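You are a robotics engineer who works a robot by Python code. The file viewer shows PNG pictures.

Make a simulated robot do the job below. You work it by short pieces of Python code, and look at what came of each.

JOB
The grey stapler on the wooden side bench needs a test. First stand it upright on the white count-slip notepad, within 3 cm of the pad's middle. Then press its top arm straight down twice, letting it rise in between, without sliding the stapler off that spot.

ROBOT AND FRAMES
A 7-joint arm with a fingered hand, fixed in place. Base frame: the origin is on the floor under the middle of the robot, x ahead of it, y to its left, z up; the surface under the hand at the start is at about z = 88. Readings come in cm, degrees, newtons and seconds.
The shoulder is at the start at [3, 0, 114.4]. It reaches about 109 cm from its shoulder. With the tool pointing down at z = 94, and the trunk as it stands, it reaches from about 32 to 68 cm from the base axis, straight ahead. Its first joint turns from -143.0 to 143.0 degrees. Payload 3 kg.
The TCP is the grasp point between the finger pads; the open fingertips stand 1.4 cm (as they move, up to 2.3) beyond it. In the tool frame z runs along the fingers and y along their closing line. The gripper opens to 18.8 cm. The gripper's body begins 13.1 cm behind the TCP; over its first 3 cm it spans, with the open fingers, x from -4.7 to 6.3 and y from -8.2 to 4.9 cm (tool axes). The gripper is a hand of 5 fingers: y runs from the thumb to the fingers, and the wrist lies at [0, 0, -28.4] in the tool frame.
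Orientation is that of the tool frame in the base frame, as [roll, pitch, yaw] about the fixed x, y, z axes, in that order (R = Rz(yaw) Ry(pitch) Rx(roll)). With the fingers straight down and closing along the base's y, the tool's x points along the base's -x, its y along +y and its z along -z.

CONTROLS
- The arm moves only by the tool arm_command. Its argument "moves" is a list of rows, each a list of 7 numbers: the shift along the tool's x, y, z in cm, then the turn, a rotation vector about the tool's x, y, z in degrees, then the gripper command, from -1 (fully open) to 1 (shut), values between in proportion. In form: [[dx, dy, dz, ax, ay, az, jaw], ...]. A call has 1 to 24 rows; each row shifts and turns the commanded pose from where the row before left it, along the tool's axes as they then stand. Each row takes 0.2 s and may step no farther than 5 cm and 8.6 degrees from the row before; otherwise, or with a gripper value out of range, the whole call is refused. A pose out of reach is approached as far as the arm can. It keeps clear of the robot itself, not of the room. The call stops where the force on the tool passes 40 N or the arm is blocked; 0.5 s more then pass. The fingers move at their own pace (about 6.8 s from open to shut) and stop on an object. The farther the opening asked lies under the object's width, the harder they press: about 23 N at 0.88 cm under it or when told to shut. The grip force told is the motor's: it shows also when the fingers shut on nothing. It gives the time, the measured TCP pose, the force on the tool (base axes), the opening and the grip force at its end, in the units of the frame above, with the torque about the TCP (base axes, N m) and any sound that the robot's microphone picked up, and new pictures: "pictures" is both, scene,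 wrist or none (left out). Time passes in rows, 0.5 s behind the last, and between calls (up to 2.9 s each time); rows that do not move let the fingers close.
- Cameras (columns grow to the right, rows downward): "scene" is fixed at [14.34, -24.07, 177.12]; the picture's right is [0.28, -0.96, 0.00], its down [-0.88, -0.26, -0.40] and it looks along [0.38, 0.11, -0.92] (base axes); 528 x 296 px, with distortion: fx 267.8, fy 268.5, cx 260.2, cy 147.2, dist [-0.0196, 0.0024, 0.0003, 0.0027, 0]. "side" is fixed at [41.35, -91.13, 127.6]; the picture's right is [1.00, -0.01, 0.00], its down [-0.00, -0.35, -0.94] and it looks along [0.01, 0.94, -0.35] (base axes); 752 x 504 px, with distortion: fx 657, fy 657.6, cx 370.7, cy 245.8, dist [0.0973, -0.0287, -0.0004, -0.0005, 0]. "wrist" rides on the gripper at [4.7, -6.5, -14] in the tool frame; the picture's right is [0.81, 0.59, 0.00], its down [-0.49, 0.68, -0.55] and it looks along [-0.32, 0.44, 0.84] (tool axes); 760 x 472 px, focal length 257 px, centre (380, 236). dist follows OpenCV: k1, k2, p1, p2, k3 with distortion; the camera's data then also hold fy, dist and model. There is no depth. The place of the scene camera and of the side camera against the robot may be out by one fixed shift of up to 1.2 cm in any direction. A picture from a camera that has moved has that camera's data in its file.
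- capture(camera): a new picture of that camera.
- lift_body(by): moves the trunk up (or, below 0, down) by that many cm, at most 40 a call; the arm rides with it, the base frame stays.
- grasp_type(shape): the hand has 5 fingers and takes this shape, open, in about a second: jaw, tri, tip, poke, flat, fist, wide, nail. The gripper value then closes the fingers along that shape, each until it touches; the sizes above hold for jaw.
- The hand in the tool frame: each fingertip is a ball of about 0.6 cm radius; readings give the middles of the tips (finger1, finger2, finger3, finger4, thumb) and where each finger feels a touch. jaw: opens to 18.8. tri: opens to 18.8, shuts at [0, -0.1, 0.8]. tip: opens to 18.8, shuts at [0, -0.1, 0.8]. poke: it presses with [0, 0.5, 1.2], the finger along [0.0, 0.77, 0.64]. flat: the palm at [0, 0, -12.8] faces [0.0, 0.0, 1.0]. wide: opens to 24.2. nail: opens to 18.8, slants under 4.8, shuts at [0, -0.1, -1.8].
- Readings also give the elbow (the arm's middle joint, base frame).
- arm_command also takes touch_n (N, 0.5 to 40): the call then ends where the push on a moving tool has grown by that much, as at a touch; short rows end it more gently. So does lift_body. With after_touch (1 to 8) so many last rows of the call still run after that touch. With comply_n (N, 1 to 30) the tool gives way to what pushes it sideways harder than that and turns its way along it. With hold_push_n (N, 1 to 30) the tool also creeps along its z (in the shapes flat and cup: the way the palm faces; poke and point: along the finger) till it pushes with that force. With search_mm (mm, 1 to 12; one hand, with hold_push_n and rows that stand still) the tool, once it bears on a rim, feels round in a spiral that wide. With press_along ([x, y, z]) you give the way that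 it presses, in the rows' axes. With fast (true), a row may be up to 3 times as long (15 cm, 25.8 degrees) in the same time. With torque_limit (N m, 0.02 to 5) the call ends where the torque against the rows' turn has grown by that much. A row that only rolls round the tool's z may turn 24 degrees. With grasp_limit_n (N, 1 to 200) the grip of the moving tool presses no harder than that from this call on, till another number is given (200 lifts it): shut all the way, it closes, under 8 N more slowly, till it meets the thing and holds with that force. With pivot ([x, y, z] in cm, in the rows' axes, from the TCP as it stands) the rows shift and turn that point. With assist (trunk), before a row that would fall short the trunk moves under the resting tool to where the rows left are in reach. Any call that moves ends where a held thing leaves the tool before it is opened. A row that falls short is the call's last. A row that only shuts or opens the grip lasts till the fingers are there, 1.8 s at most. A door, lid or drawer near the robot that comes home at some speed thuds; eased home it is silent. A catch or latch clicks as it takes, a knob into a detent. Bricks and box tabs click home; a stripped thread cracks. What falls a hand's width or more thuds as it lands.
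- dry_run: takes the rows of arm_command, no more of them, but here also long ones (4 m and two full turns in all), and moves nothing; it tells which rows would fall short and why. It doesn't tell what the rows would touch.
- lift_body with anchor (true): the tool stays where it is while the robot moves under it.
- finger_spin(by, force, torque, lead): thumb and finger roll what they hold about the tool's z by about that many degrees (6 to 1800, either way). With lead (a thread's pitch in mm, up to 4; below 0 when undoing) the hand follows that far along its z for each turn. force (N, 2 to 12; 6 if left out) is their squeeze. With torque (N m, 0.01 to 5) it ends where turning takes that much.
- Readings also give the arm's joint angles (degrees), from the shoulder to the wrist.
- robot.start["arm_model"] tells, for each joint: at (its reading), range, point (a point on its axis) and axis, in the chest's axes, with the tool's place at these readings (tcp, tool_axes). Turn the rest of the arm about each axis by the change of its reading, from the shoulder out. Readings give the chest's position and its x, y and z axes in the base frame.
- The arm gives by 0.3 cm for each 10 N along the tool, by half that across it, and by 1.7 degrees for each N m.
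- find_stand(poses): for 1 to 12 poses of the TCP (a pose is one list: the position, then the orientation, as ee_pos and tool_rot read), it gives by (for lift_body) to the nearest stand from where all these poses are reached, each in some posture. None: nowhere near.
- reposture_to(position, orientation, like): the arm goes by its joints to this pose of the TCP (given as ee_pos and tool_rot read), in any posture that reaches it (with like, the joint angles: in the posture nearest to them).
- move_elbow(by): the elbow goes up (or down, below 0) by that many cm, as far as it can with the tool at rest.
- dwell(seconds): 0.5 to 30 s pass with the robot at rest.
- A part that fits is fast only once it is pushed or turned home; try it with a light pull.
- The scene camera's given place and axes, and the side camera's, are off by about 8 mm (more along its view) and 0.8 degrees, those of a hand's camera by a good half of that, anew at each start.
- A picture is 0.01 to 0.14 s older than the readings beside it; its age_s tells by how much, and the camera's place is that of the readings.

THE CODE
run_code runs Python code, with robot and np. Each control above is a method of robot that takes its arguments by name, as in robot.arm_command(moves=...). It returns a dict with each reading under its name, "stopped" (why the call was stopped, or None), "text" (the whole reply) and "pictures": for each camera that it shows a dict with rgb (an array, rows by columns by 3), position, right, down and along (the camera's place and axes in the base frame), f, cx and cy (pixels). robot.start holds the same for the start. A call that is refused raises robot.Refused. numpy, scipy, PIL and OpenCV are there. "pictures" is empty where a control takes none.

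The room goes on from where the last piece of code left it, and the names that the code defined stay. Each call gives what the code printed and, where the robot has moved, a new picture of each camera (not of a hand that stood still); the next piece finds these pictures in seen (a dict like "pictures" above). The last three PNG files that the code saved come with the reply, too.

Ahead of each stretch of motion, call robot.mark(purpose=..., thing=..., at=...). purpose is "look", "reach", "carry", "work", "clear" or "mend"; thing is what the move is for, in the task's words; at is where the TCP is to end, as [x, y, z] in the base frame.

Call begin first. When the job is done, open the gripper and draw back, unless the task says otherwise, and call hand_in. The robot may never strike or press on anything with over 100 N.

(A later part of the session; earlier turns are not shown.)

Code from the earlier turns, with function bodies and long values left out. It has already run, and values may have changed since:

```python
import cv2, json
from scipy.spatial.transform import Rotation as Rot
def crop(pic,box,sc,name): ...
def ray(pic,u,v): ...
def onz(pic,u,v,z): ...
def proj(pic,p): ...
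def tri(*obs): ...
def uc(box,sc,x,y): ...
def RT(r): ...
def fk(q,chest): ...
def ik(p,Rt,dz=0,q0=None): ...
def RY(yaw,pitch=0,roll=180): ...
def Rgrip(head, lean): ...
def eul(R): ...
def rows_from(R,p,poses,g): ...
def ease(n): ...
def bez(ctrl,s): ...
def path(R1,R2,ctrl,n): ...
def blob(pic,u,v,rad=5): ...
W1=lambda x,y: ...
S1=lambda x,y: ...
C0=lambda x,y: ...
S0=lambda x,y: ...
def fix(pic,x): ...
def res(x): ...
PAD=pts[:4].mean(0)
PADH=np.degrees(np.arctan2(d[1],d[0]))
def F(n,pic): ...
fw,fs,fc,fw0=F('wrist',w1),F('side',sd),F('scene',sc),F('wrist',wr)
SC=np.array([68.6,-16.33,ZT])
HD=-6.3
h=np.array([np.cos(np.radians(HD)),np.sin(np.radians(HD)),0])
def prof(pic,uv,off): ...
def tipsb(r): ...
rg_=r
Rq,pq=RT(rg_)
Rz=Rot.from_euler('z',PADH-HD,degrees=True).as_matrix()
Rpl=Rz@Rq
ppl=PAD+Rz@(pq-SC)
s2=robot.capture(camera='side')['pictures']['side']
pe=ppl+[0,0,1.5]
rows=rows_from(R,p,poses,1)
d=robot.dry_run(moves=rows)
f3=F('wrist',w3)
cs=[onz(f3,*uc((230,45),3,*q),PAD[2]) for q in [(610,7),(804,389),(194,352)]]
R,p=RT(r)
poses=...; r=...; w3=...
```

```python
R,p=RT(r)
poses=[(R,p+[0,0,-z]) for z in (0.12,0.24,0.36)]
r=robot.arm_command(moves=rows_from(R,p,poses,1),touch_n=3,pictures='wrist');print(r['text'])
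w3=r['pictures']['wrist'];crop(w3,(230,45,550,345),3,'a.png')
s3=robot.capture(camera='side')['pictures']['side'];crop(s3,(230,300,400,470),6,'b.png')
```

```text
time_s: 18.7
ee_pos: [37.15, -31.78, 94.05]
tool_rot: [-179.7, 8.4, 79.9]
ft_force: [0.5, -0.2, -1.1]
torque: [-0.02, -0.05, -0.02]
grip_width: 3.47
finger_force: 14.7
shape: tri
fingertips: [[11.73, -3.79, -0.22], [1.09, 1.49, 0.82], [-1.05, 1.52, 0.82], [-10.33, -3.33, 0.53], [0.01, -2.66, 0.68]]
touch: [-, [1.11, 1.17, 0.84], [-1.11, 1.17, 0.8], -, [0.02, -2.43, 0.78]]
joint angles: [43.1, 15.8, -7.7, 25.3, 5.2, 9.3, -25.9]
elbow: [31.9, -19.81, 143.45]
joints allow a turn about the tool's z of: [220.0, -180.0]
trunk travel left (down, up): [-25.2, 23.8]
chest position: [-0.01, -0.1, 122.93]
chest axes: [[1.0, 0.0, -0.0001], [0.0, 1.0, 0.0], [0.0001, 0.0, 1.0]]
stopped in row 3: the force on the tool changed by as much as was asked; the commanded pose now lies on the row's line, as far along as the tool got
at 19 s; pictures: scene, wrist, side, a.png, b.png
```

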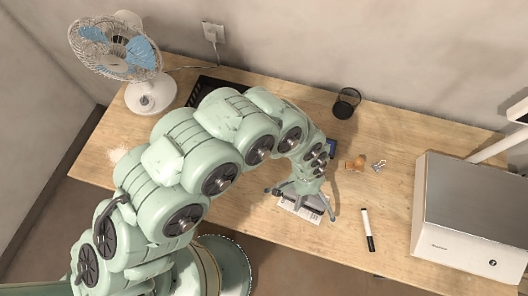

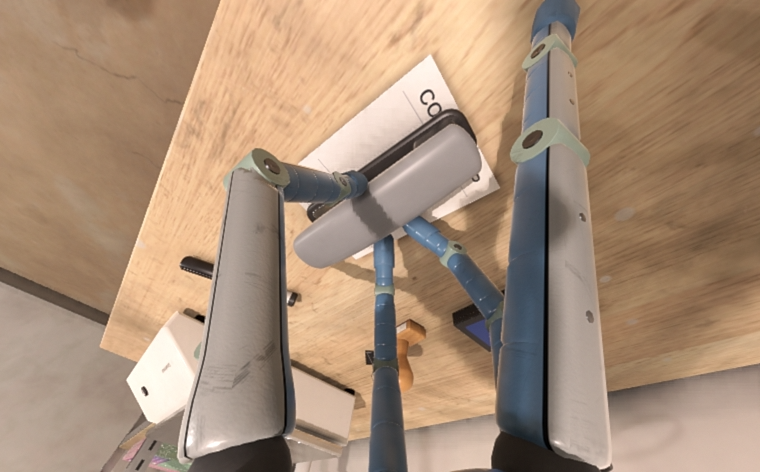

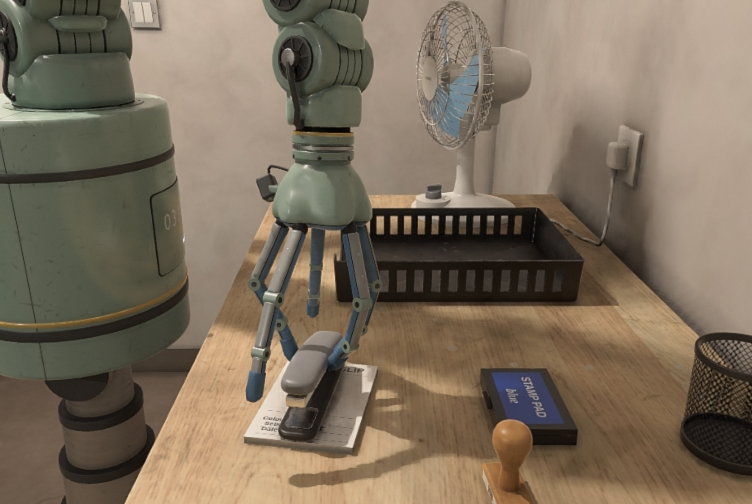

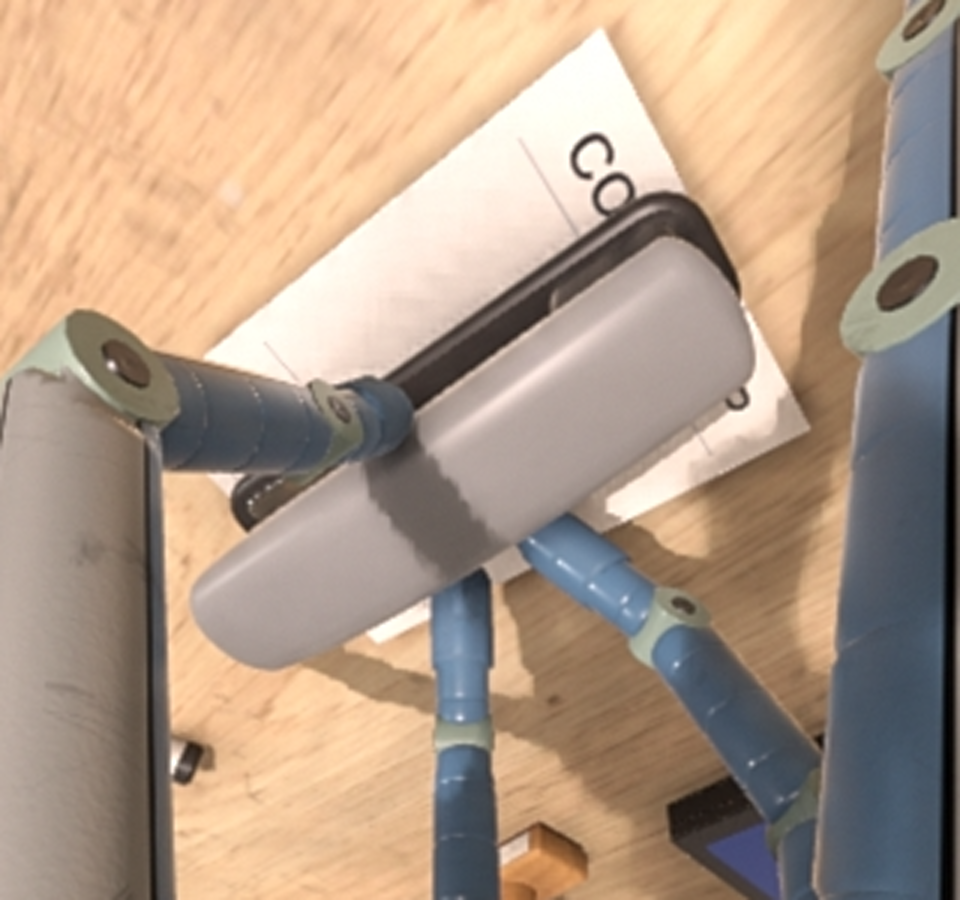

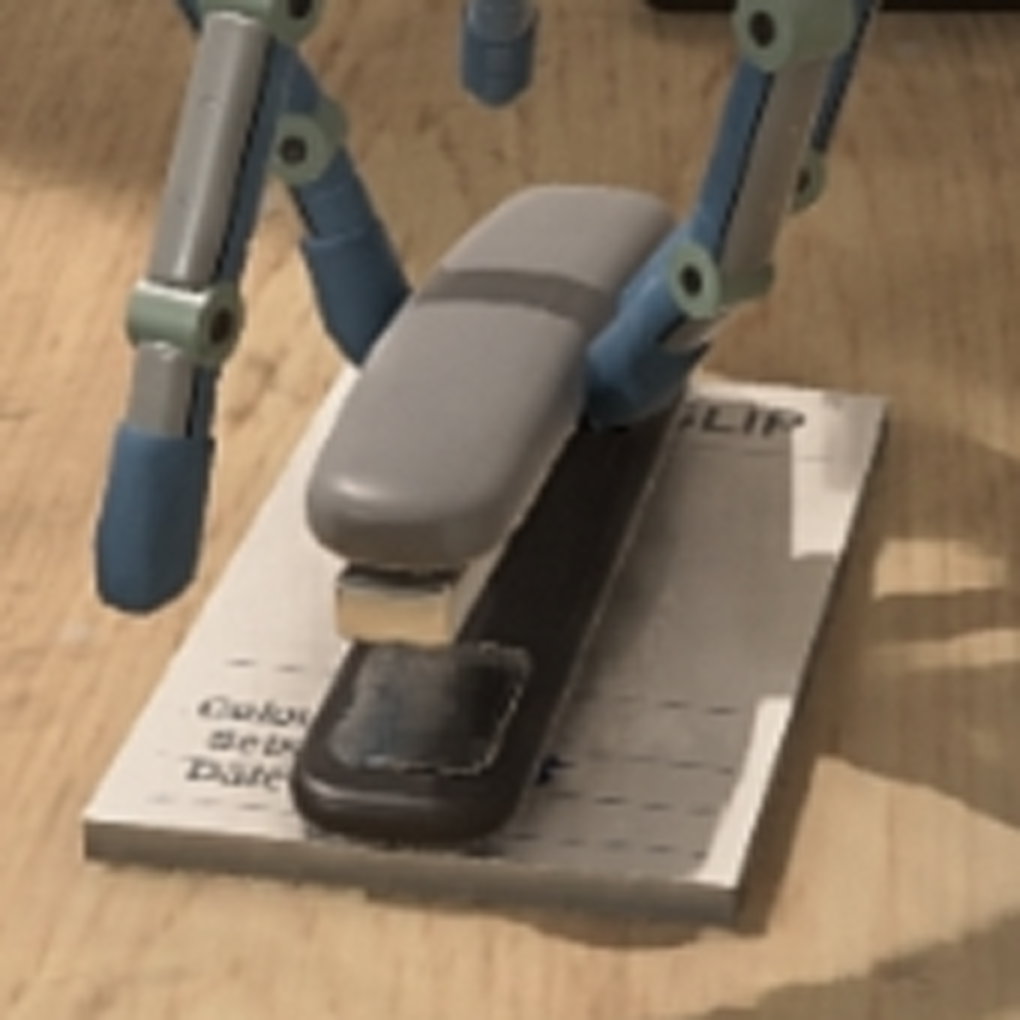

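```python
R,p=RT(r);rset=r
SC2=p+R@Rq.T@(SC-pq);h2=R@Rq.T@h;h2[2]=0;h2/=np.linalg.norm(h2);n2=np.array([-h2[1],h2[0],0]);HD2=np.degrees(np.arctan2(h2[1],h2[0]))
t=tipsb(r);mid=((t[1]+t[2])/2+t[4])/2
off=(mid-SC2)@n2;SC2=SC2+n2*off*0.7
print(SC2,HD2,off)
Rp=Rgrip(HD2,0);ph=SC2+4.7*h2+0.1*n2;ph[2]=97.6
pu=p+[0,0,3.3]+0.5*h2
robot.mark(purpose='clear',thing='grey stapler',at=[float(x) for x in pu])
rows=[[0,0,0,0,0,0,0.40]]+rows_from(R,p,path(R,R,[p,pu],4),0.40)
r=robot.arm_command(moves=rows);print(r['text'])
if not r['stopped']:
    robot.mark(purpose='reach',thing="stapler's top arm",at=[float(x) for x in ph])
    R,p=RT(r)
    r=robot.arm_command(moves=rows_from(R,p,path(R,Rp,[p,(p+ph)/2+[0,0,1],ph],10),1),grasp_limit_n=200,pictures='wrist');print(r['text']);print(ph,eul(Rp))
    w4=r['pictures']['wrist'];crop(w4,(260,25,580,325),3,'a.png')
    s4=robot.capture(camera='side')['pictures']['side'];crop(s4,(230,300,400,470),6,'b.png')
```

```text
[ 36.6  -32.12  88.64] -99.82956319124324 -0.32990509619888464
time_s: 21.0
ee_pos: [36.91, -32.39, 97.32]
tool_rot: [-179.7, 8.4, 80.0]
ft_force: [0.0, -0.7, 0.4]
torque: [-0.01, 0.02, -0.03]
grip_width: 5.59
finger_force: 0.1
shape: tri
fingertips: [[13.58, -4.44, -1.68], [1.97, 2.81, 0.89], [-1.96, 2.77, 0.76], [-13.65, -4.41, -1.63], [-0.01, -3.45, 0.7]]
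joint angles: [43.4, 14.4, -7.0, 25.0, 4.4, 11.0, -26.9]
elbow: [30.57, -19.56, 145.97]
joints allow a turn about the tool's z of: [220.0, -170.0]
trunk travel left (down, up): [-25.2, 23.8]
chest position: [-0.01, -0.1, 122.93]
chest axes: [[1.0, 0.0, -0.0001], [0.0, 1.0, 0.0], [0.0001, 0.0, 1.0]]
time_s: 23.5
ee_pos: [36.17, -36.75, 97.62]
tool_rot: [179.7, 0.1, 80.1]
ft_force: [-0.4, -0.3, -0.7]
torque: [-0.02, -0.02, 0.01]
grip_width: 0.0
finger_force: 0.0
shape: tri
fingertips: [[13.58, -4.44, -1.68], [0.56, 0.77, 0.82], [-0.26, 0.44, 0.85], [-13.79, -4.45, -1.79], [-0.07, -0.48, 0.82]]
joint angles: [48.0, 16.5, 0.1, 21.1, -0.1, 15.3, -38.1]
elbow: [26.99, -26.96, 145.2]
joints allow a turn about the tool's z of: [220.0, -140.0]
trunk travel left (down, up): [-25.2, 23.8]
chest position: [-0.02, -0.08, 122.93]
chest axes: [[1.0, 0.0, 0.0], [0.0, 1.0, -0.0002], [0.0, 0.0002, 1.0]]
[ 35.9  -36.77  97.6 ] [np.float64(-179.99999999999997), np.float64(0.0), np.float64(80.17043680875676)]
at 24 s; pictures: scene, wrist, side, a.png, b.png
```

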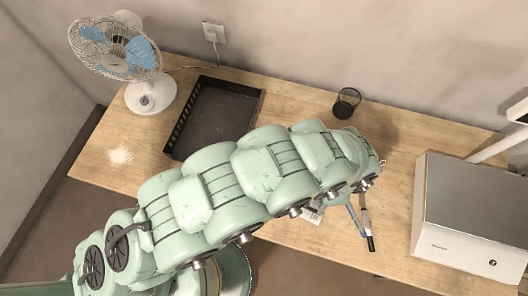

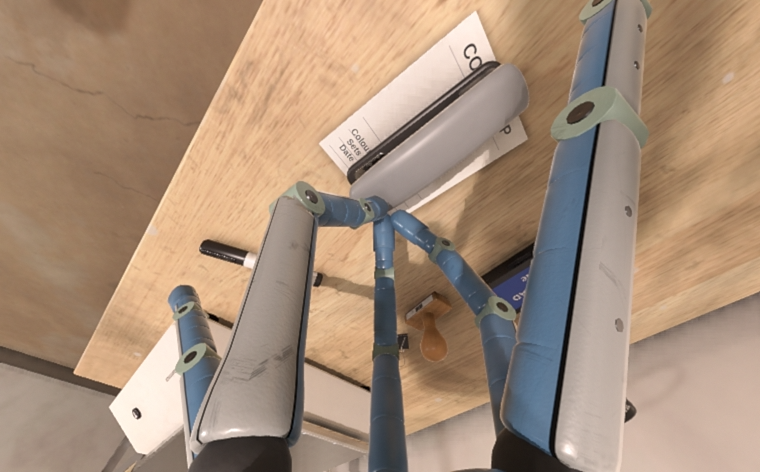

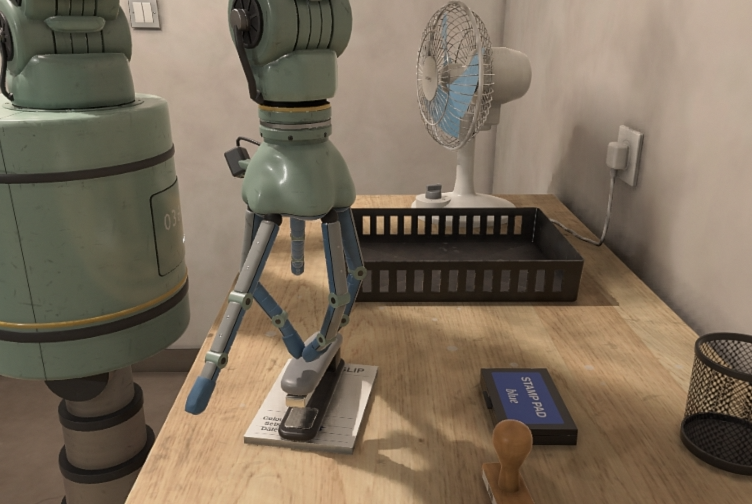

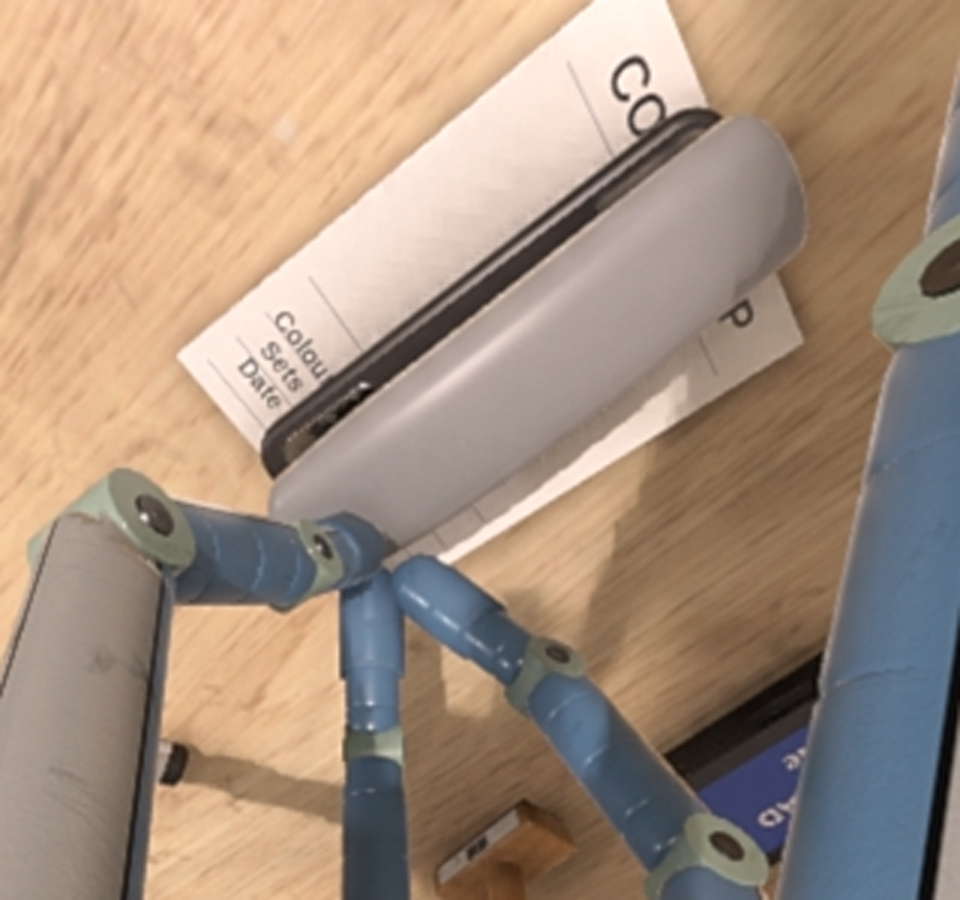

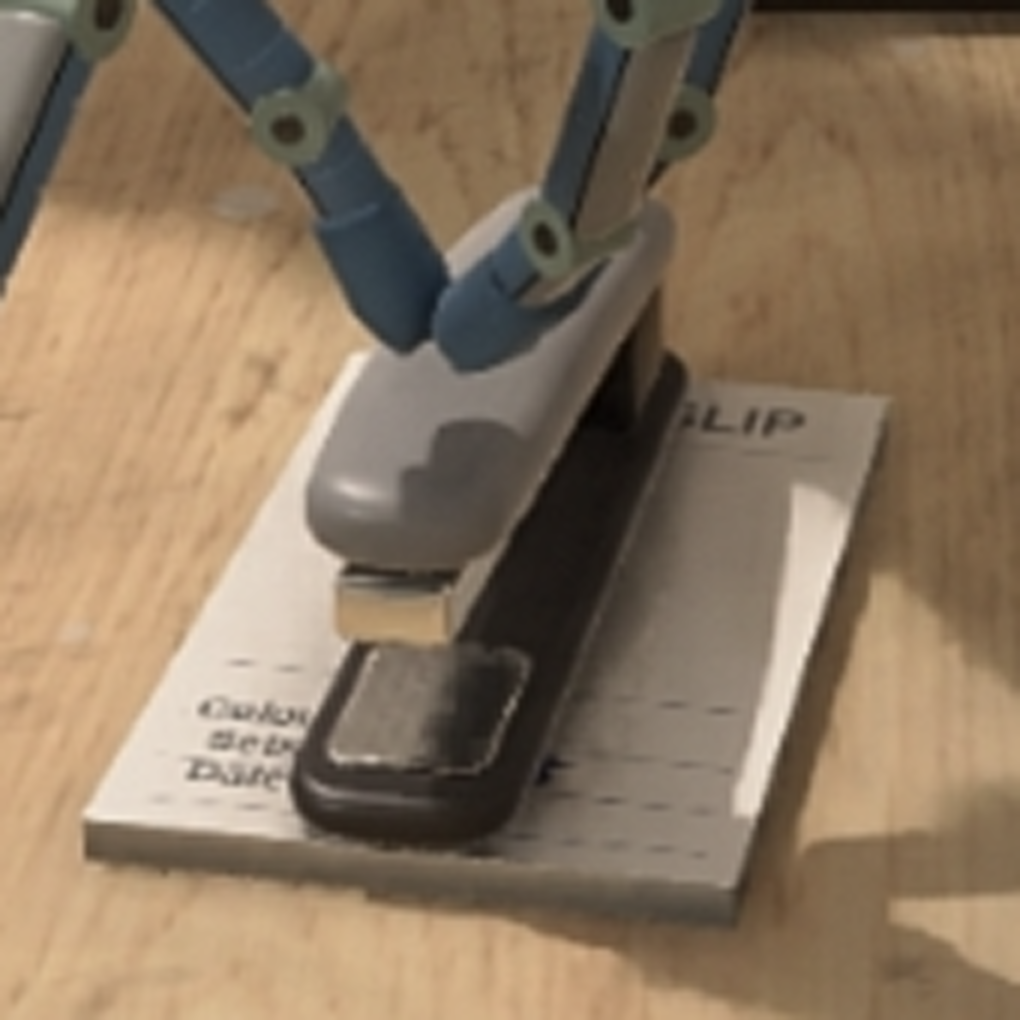

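```python
f4=F('wrist',w4);fs4=F('side',s4);S4=lambda x,y:uc((230,300),6,x,y);W4=lambda x,y:uc((260,25),3,x,y)
def loc(q): q=np.atleast_2d(q);return np.c_[(q-SC2)@h2,(q-SC2)@n2,q[:,2]]
t=tipsb(r);print(loc(t))
print('tips in side crop',(proj(fs4,t[[1,2,4]])+.5-[230,300])*6-.5)
print('tips in wrist crop',(proj(f4,t[[1,2,4]])+.5-[260,25])*3-.5)
def ons(pic,uv,s):
    o,rr=ray(pic,*uv);k=(s-(o-SC2)@h2)/(rr@h2);return o+k*rr
print('magazine front',loc([ons(fs4,S4(*q),6.65) for q in [(337,635),(450,645)]]))
print('arm sides',loc([ons(fs4,S4(*q),s) for q,s in [((306,510),6.2),((497,540),5.9)]]))
print('anvil',loc([onz(fs4,*S4(*q),SC2[2]+.9) for q in [(325,760),(490,772),(368,648),(535,652)]]))
print('base near edge wrist',loc([onz(f4,*W4(*q),SC2[2]+.2) for q in [(270,425),(470,266),(680,112)]]))
print('arm edges wrist',loc([onz(f4,*W4(*q),z) for q,z in [((330,432),93.5),((430,520),94.4)]]))
print('pad',loc([onz(f4,*W4(*q),SC2[2]) for q in [(177,355),(804,341)]]))
print('finger4',t[3],'marker',onz(fc,364,209,88.7),onz(fc,372,251,88.7))
```

```text
[[-8.95 -4.07 99.25]
 [ 4.08  1.14 96.8 ]
 [ 4.9   0.81 96.77]
 [18.42 -4.11 99.41]
 [ 4.71 -0.11 96.8 ]]
tips in side crop [[510.4  290.92]
 [476.81 316.55]
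 [422.28 304.62]]
tips in wrist crop [[408.31 581.23]
 [370.04 589.33]
 [352.06 556.36]]
magazine front [[ 6.65 -1.11 92.03]
 [ 6.65  0.69 92.03]]
arm sides [[ 6.2  -1.66 93.91]
 [ 5.9   1.29 93.48]]
anvil [[ 6.37 -1.49 89.54]
 [ 6.28  1.16 89.54]
 [ 3.3  -1.67 89.54]
 [ 2.99  1.08 89.54]]
base near edge wrist [[ 6.6  -1.87 88.84]
 [-0.61 -1.95 88.84]
 [-6.61 -1.77 88.84]]
arm edges wrist [[ 4.16 -1.77 93.5 ]
 [ 3.35  1.23 94.4 ]]
pad [[ 7.47 -5.04 88.64]
 [-7.24  5.53 88.64]]
finger4 [ 29.41 -49.56  99.41] marker [ 39.85 -52.01  88.7 ] [ 27.64 -56.23  88.7 ]
at 24 s; pictures: none, as the robot has not moved
```

```python
R,p=RT(r);px=p-0.55*n2+0.3*h2
def at(z): return np.r_[px[:2],z]
robot.mark(purpose='work',thing="stapler's top arm, first press",at=[float(x) for x in at(93.3)])
poses=[(R,np.r_[(p[:2]+2*px[:2])/3,97.3])]+[(R,at(z)) for z in (96.85,96.4,96.0,95.6,95.2,94.8,94.4,94.05,93.75,93.5,93.3)]
r=robot.arm_command(moves=rows_from(R,p,poses,1),touch_n=32,pictures='wrist');print(r['text']);print(loc(tipsb(r)))
def look(r):
    crop(r['pictures']['wrist'],(260,25,580,325),3,'a.png')
    s=robot.capture(camera='side')['pictures']['side'];crop(s,(230,300,400,470),6,'b.png');return s
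s5=look(r)
```

```text
time_s: 26.5
ee_pos: [35.43, -36.96, 94.29]
tool_rot: [179.4, 0.1, 79.8]
ft_force: [1.2, 0.6, 27.1]
torque: [0.04, -0.16, -0.04]
grip_width: 0.0
finger_force: 22.8
shape: tri
fingertips: [[10.66, -3.52, 0.28], [0.47, 0.5, 0.55], [-0.24, 0.38, 0.64], [-11.91, -3.85, -0.23], [-0.04, -0.09, 0.61]]
touch: [-, [0.16, 0.3, 0.89], -, -, -]
joint angles: [48.3, 17.7, 0.6, 21.4, -0.7, 13.6, -38.7]
elbow: [27.34, -28.27, 142.83]
joints allow a turn about the tool's z of: [220.0, -140.0]
trunk travel left (down, up): [-25.2, 23.8]
chest position: [-0.01, 0.08, 122.9]
chest axes: [[1.0, 0.0, 0.0007], [0.0, 1.0, -0.0007], [-0.0007, 0.0007, 1.0]]
heard: thud
[[-5.71 -3.78 93.95]
 [ 4.5   0.18 93.74]
 [ 5.21  0.06 93.65]
 [16.85 -4.26 94.5 ]
 [ 5.01 -0.41 93.68]]
at 26 s; pictures: scene, wrist, side, a.png, b.png
```

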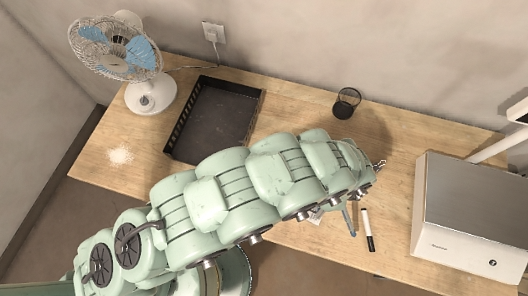

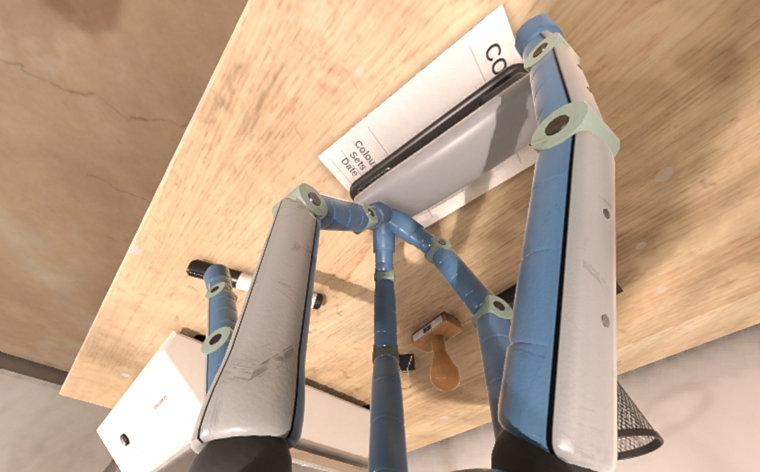

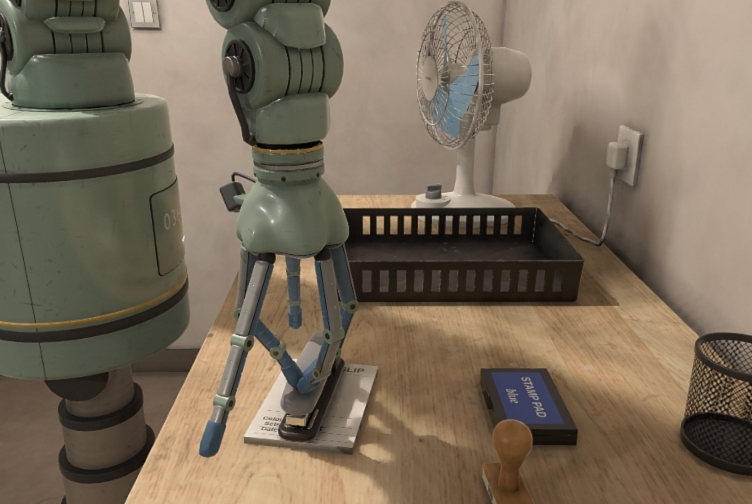

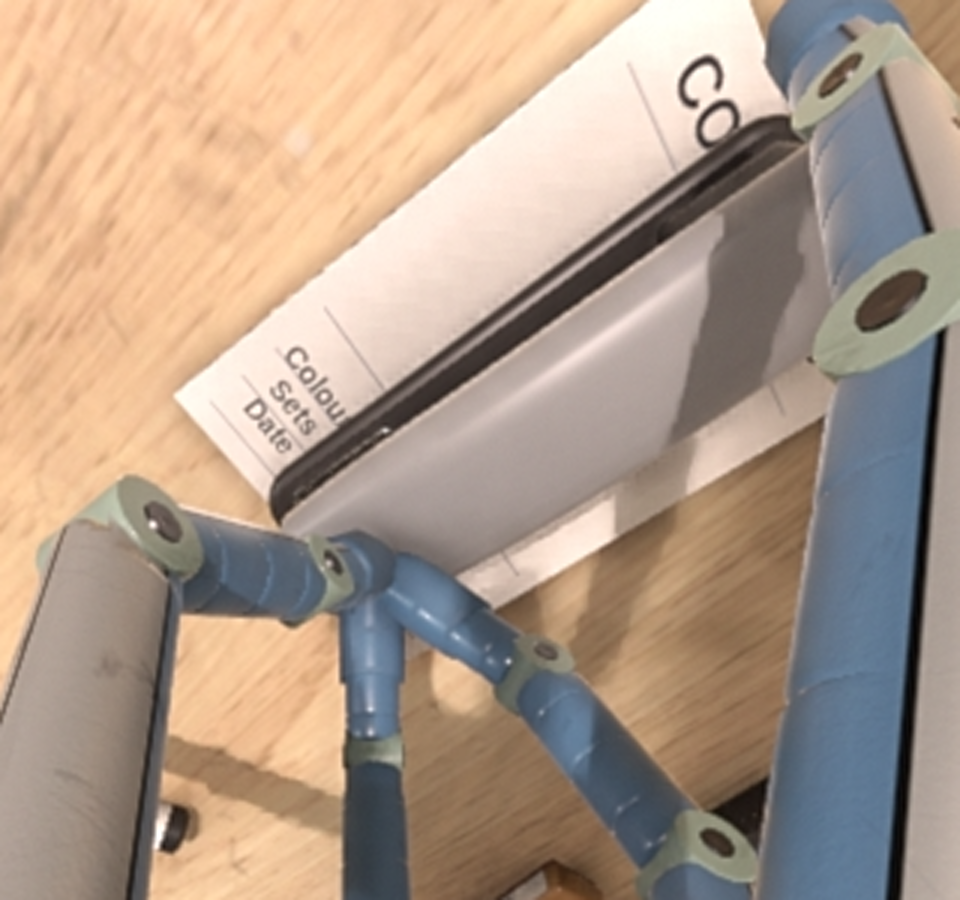

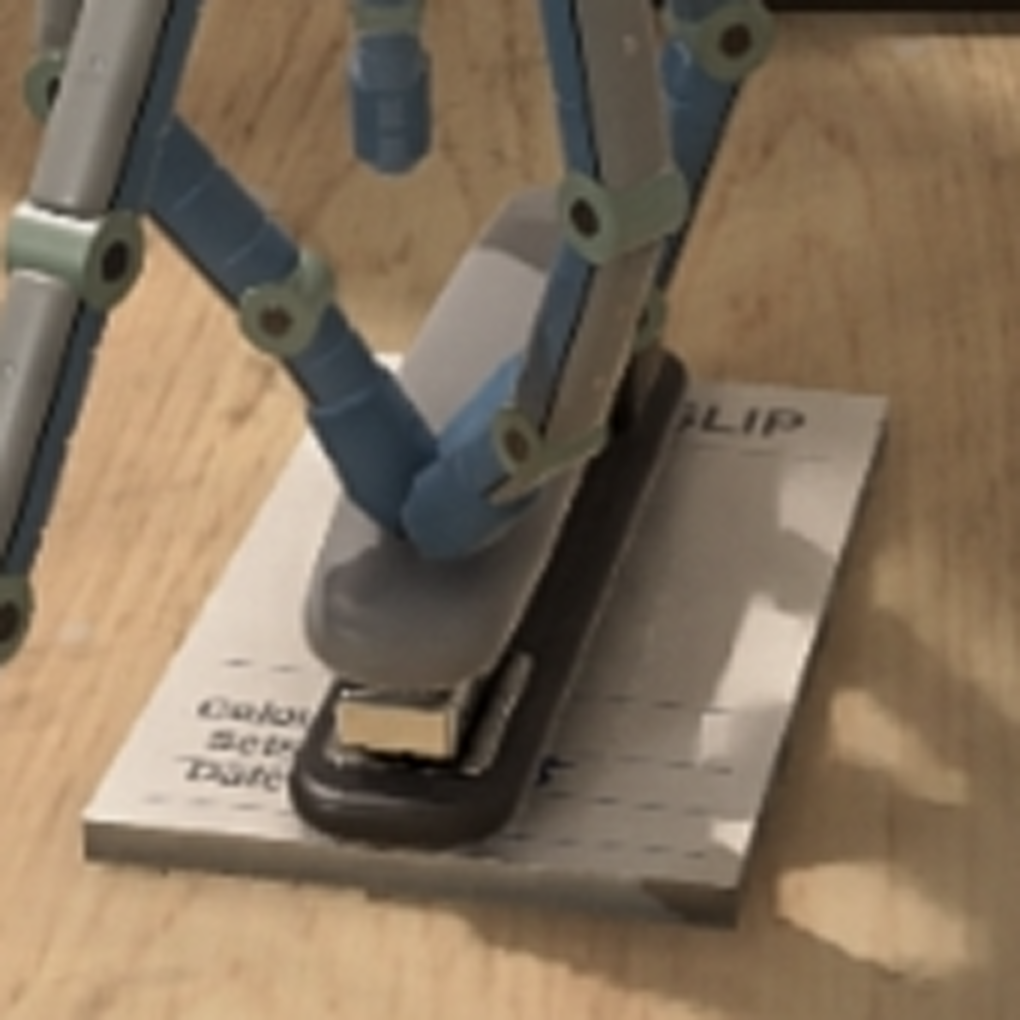

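```python
print('magazine front',loc([ons(fs4,S4(*q),6.75) for q in [(338,747),(450,758)]]))
r=robot.arm_command(moves=[[0,0,0.12,0,0,0,1],[0,0,0.1,0,0,0,1]],pictures='wrist');print(r['text']);print(loc(tipsb(r)))
s6=look(r)
def shift(a,b,box,m=30,sc=8):
    g=lambda im:cv2.cvtColor(np.ascontiguousarray(im),cv2.COLOR_RGB2GRAY)
    A=cv2.resize(g(a['rgb'][box[1]:box[3],box[0]:box[2]]),None,fx=sc,fy=sc,interpolation=cv2.INTER_CUBIC)
    B=cv2.resize(g(b['rgb'][box[1]-m:box[3]+m,box[0]-m:box[2]+m]),None,fx=sc,fy=sc,interpolation=cv2.INTER_CUBIC)
    _,mx,_,l=cv2.minMaxLoc(cv2.matchTemplate(B,A,cv2.TM_CCOEFF_NORMED));return np.array(l)/sc-m,round(mx,2)
print('magazine shift px',shift(s5,s6,(284,409,308,426),5))
```

```text
magazine front [[ 6.75 -1.14 90.08]
 [ 6.75  0.66 90.07]]
time_s: 27.1
ee_pos: [35.43, -36.96, 94.28]
tool_rot: [179.4, 0.1, 79.8]
ft_force: [1.8, 0.3, 31.0]
torque: [0.07, -0.15, -0.01]
grip_width: 0.0
finger_force: 22.6
shape: tri
fingertips: [[10.28, -3.3, 0.48], [0.47, 0.5, 0.55], [-0.24, 0.38, 0.64], [-11.29, -3.76, 0.17], [-0.04, -0.09, 0.61]]
touch: [-, [0.27, 0.32, 0.92], -, -, -]
joint angles: [48.3, 17.7, 0.6, 21.4, -0.7, 13.6, -38.7]
elbow: [27.43, -28.0, 142.75]
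joints allow a turn about the tool's z of: [220.0, -140.0]
trunk travel left (down, up): [-25.2, 23.8]
chest position: [-0.03, 0.1, 122.9]
chest axes: [[1.0, 0.0, 0.0008], [0.0, 1.0, -0.0009], [-0.0008, 0.0009, 1.0]]
[[-5.33 -3.56 93.75]
 [ 4.5   0.18 93.73]
 [ 5.21  0.06 93.64]
 [16.23 -4.16 94.09]
 [ 5.01 -0.41 93.67]]
magazine shift px (array([-0.12,  0.  ]), 0.99)
at 27 s; pictures: scene, wrist, side, a.png, b.png
```

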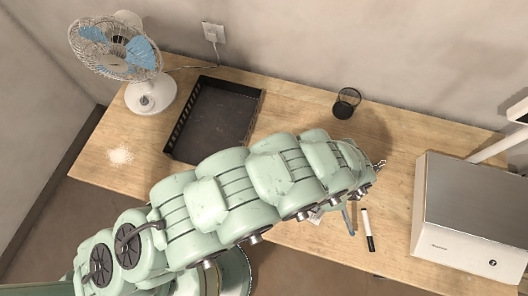

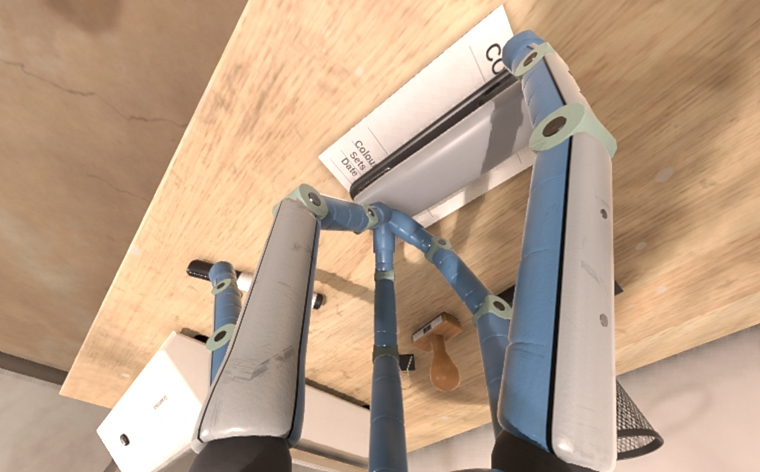

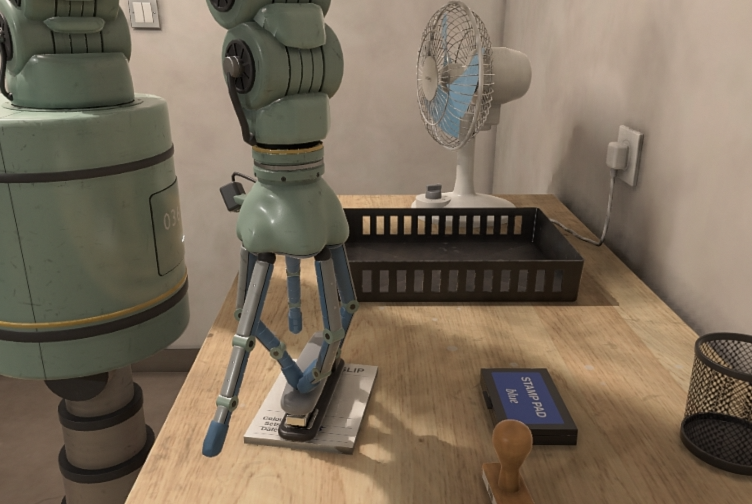

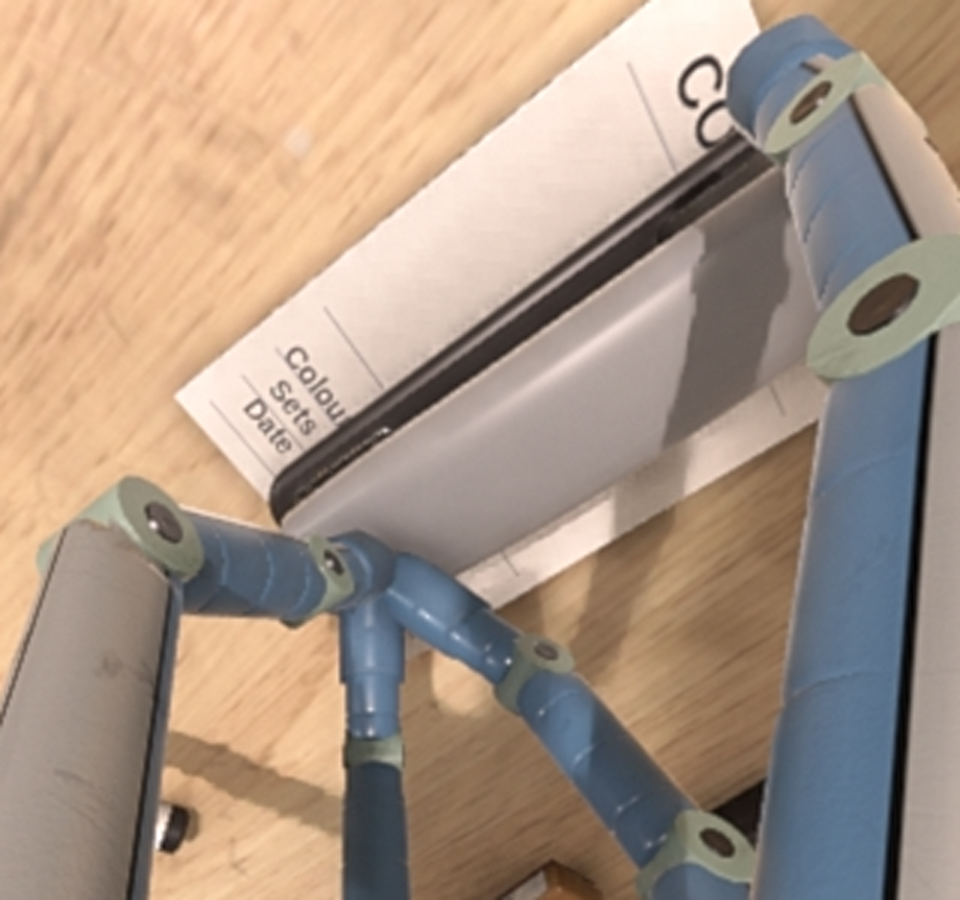

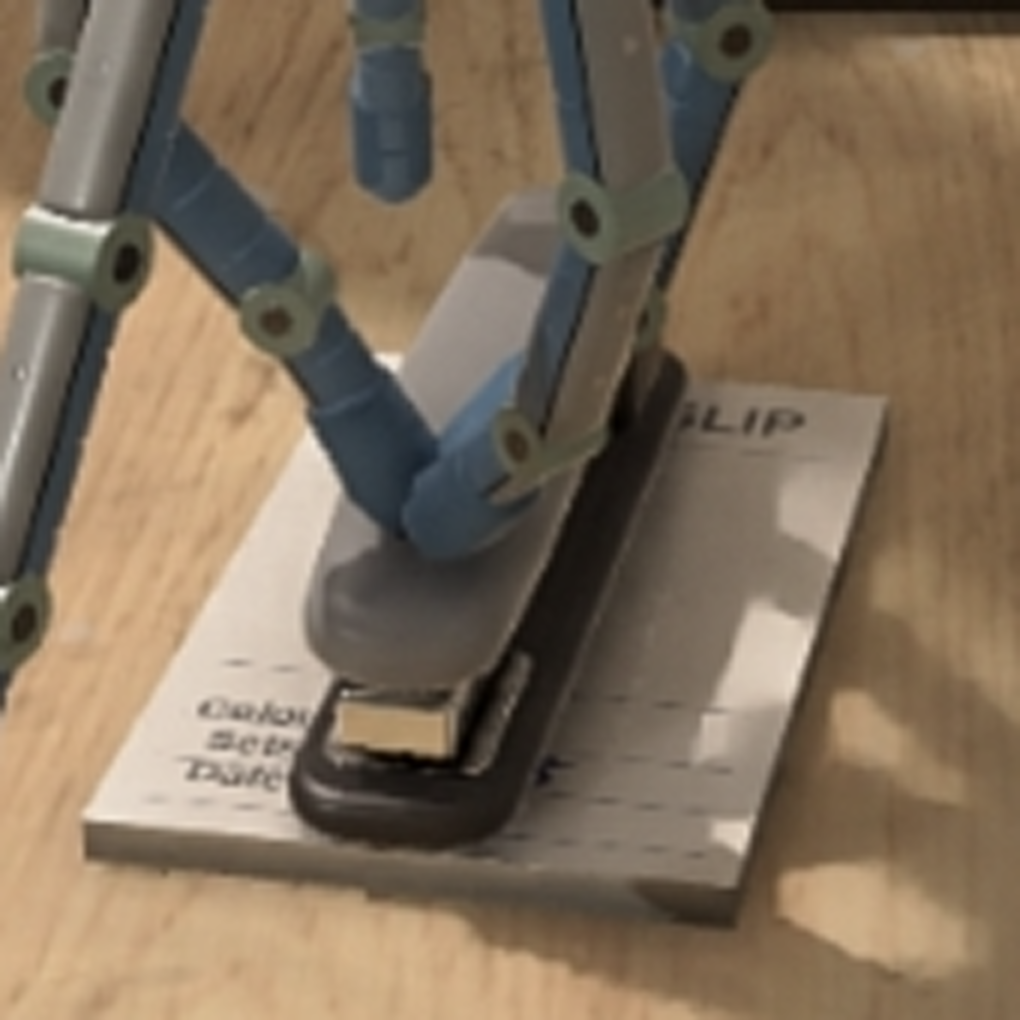

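```python
robot.mark(purpose='work',thing="stapler's top arm, let it rise",at=[float(x) for x in at(96.8)])
dz=np.diff(np.r_[0,ease(7)])*3.7
r=robot.arm_command(moves=[[0,0,-float(d),0,0,0,1] for d in dz],pictures='wrist');print(r['text']);print(loc(tipsb(r)))
s7=look(r)
print('nose vs rest px',shift(s4,s7,(282,388,310,408),5),'base',shift(s4,s7,(276,428,318,442),5))
```

```text
time_s: 29.0
ee_pos: [35.35, -36.94, 96.82]
tool_rot: [179.9, 0.1, 79.9]
ft_force: [-0.6, -0.4, -0.2]
torque: [0.02, 0.04, -0.02]
grip_width: 0.0
finger_force: 3.1
shape: tri
fingertips: [[10.6, -3.36, 0.36], [0.5, 0.72, 0.83], [-0.42, 0.5, 0.87], [-11.7, -3.8, -0.12], [-0.01, -0.29, 0.68]]
joint angles: [48.2, 16.6, 0.6, 21.4, -1.0, 14.8, -38.3]
elbow: [27.02, -27.23, 144.76]
joints allow a turn about the tool's z of: [220.0, -140.0]
trunk travel left (down, up): [-25.2, 23.8]
chest position: [-0.06, -0.0, 122.93]
chest axes: [[1.0, 0.0, 0.0], [0.0, 1.0, 0.0], [0.0, 0.0, 1.0]]
[[-5.65 -3.72 96.44]
 [ 4.47  0.31 95.99]
 [ 5.39  0.09 95.95]
 [16.64 -4.27 96.95]
 [ 4.97 -0.7  96.14]]
nose vs rest px (array([-0.25, -0.25]), 0.99) base (array([-0.25,  0.  ]), 0.99)
at 29 s; pictures: scene, wrist, side, a.png, b.png
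```

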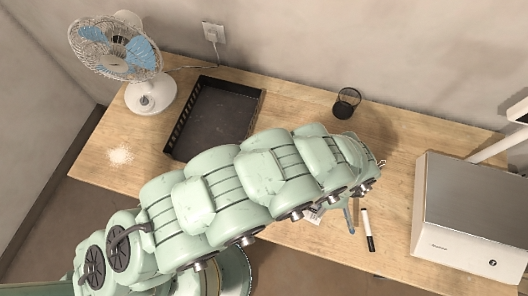

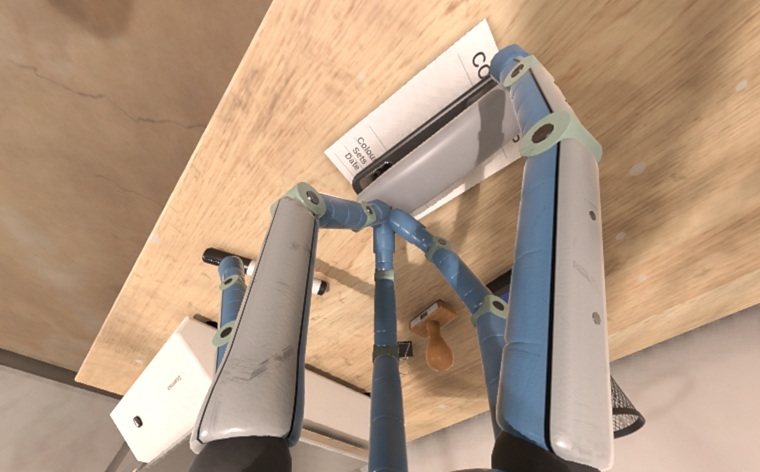

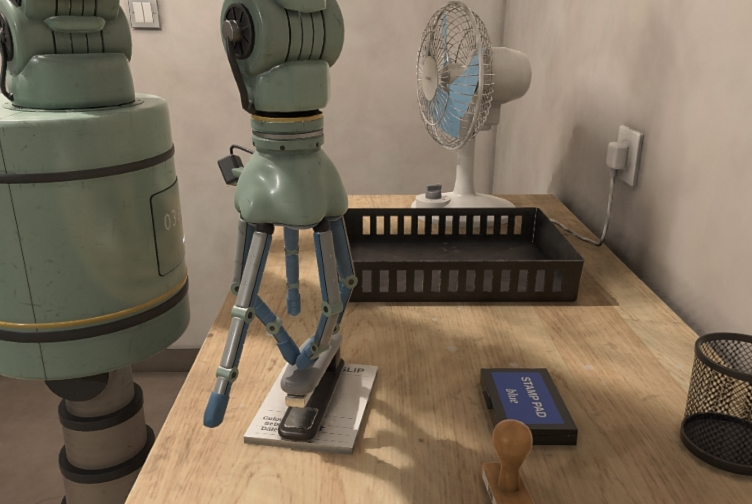

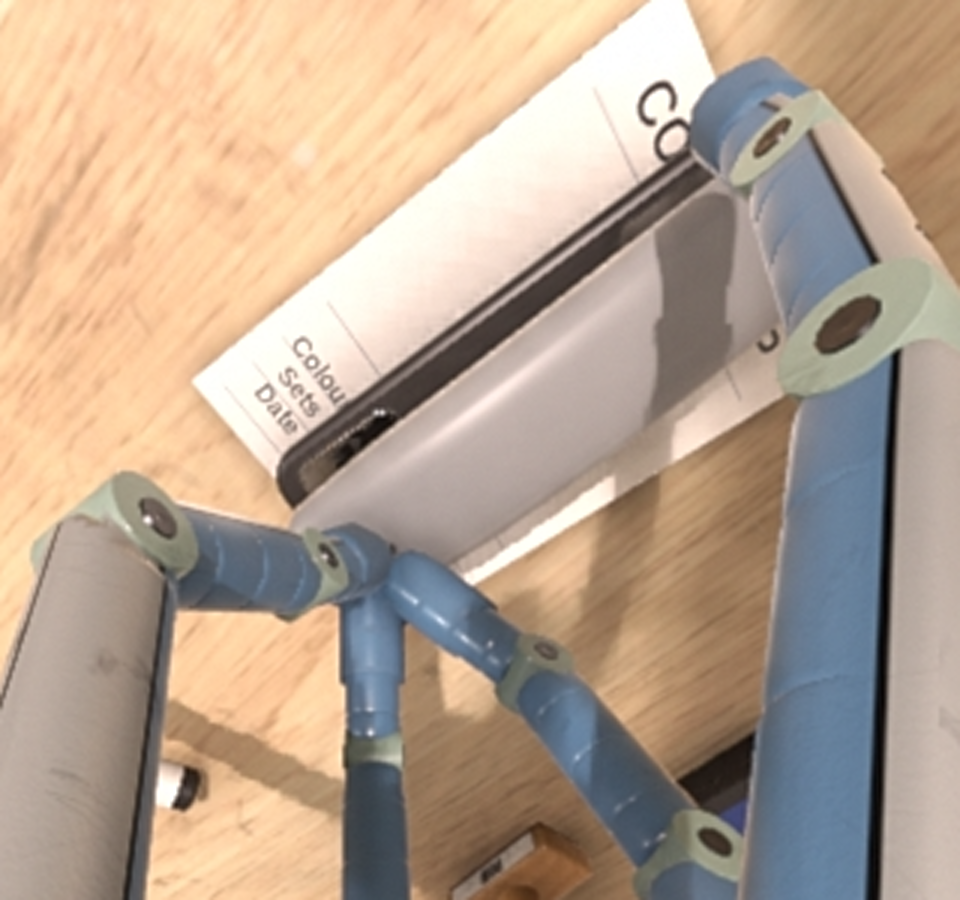

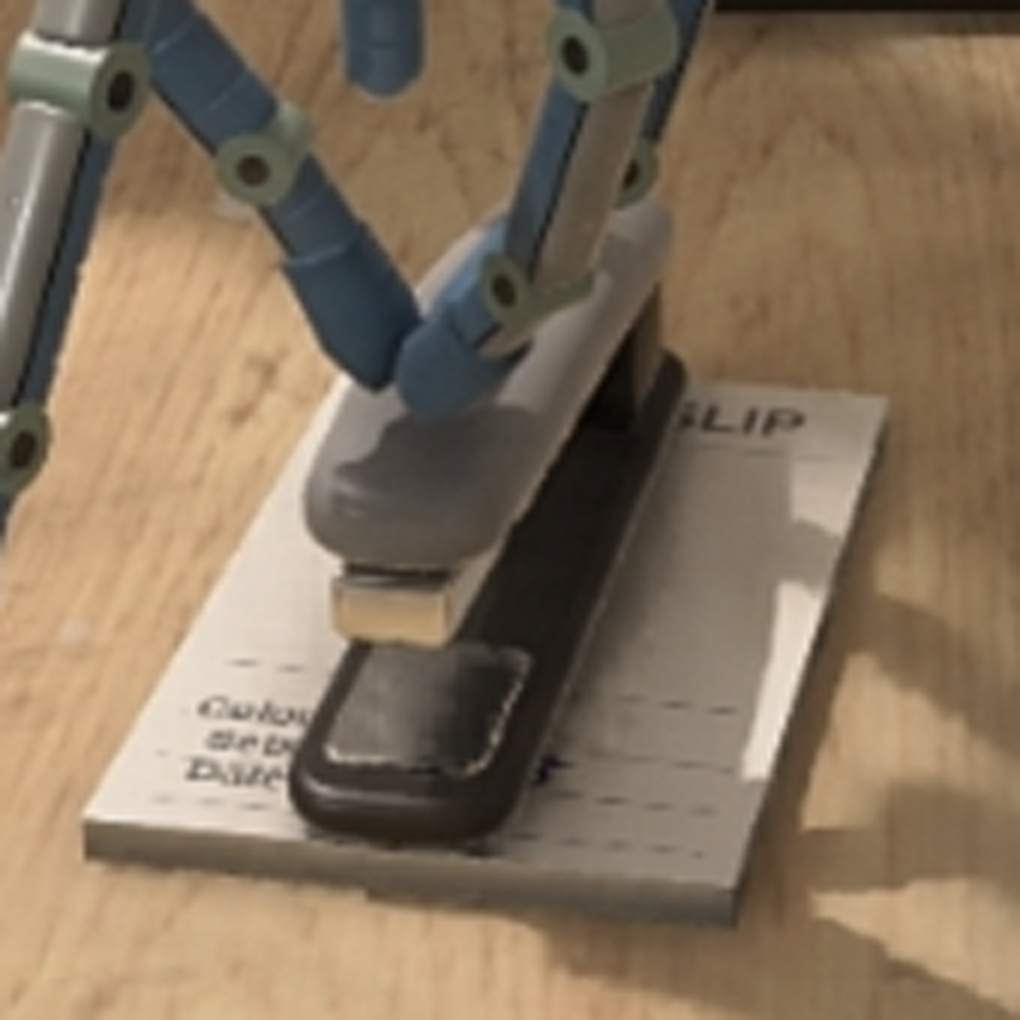

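```python
robot.mark(purpose='work',thing="stapler's top arm, second press",at=[float(x) for x in at(94.3)])
dz=[0.35,0.45,0.45,0.4,0.4,0.4,0.35,0.3,0.3,0.2]
r=robot.arm_command(moves=[[0,0,d,0,0,0,1] for d in dz],touch_n=35,pictures='wrist');print(r['text']);print(loc(tipsb(r)))
s8=look(r)
print('magazine vs first press px',shift(s6,s8,(284,409,308,426),5),'base',shift(s4,s8,(276,428,318,442),5))
```

```text
time_s: 31.6
ee_pos: [35.57, -37.25, 94.31]
tool_rot: [179.4, 0.2, 79.8]
ft_force: [1.3, -2.4, 27.0]
torque: [0.06, -0.12, -0.03]
grip_width: 0.28
finger_force: 22.5
shape: tri
fingertips: [[11.12, -3.61, 0.22], [0.48, 0.54, 0.39], [-0.36, 0.46, 0.72], [-11.08, -3.56, 0.18], [-0.01, -0.1, 0.55]]
touch: [-, [0.19, 0.33, 0.78], -, -, -]
joint angles: [48.1, 17.8, 0.9, 21.4, -1.3, 13.5, -38.5]
elbow: [27.13, -28.14, 142.46]
joints allow a turn about the tool's z of: [220.0, -140.0]
trunk travel left (down, up): [-25.2, 23.8]
chest position: [-0.2, 0.04, 122.83]
chest axes: [[1.0, 0.0, 0.0007], [0.0, 1.0, -0.0007], [-0.0007, 0.0007, 1.0]]
heard: thud
[[-5.91 -3.68 94.01]
 [ 4.76  0.41 93.92]
 [ 5.6   0.33 93.6 ]
 [16.29 -3.77 94.13]
 [ 5.24 -0.23 93.76]]
magazine vs first press px (array([-0.12, -0.12]), 0.97) base (array([-0.38,  0.  ]), 0.97)
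at 32 s; pictures: scene, wrist, side, a.png, b.png
```

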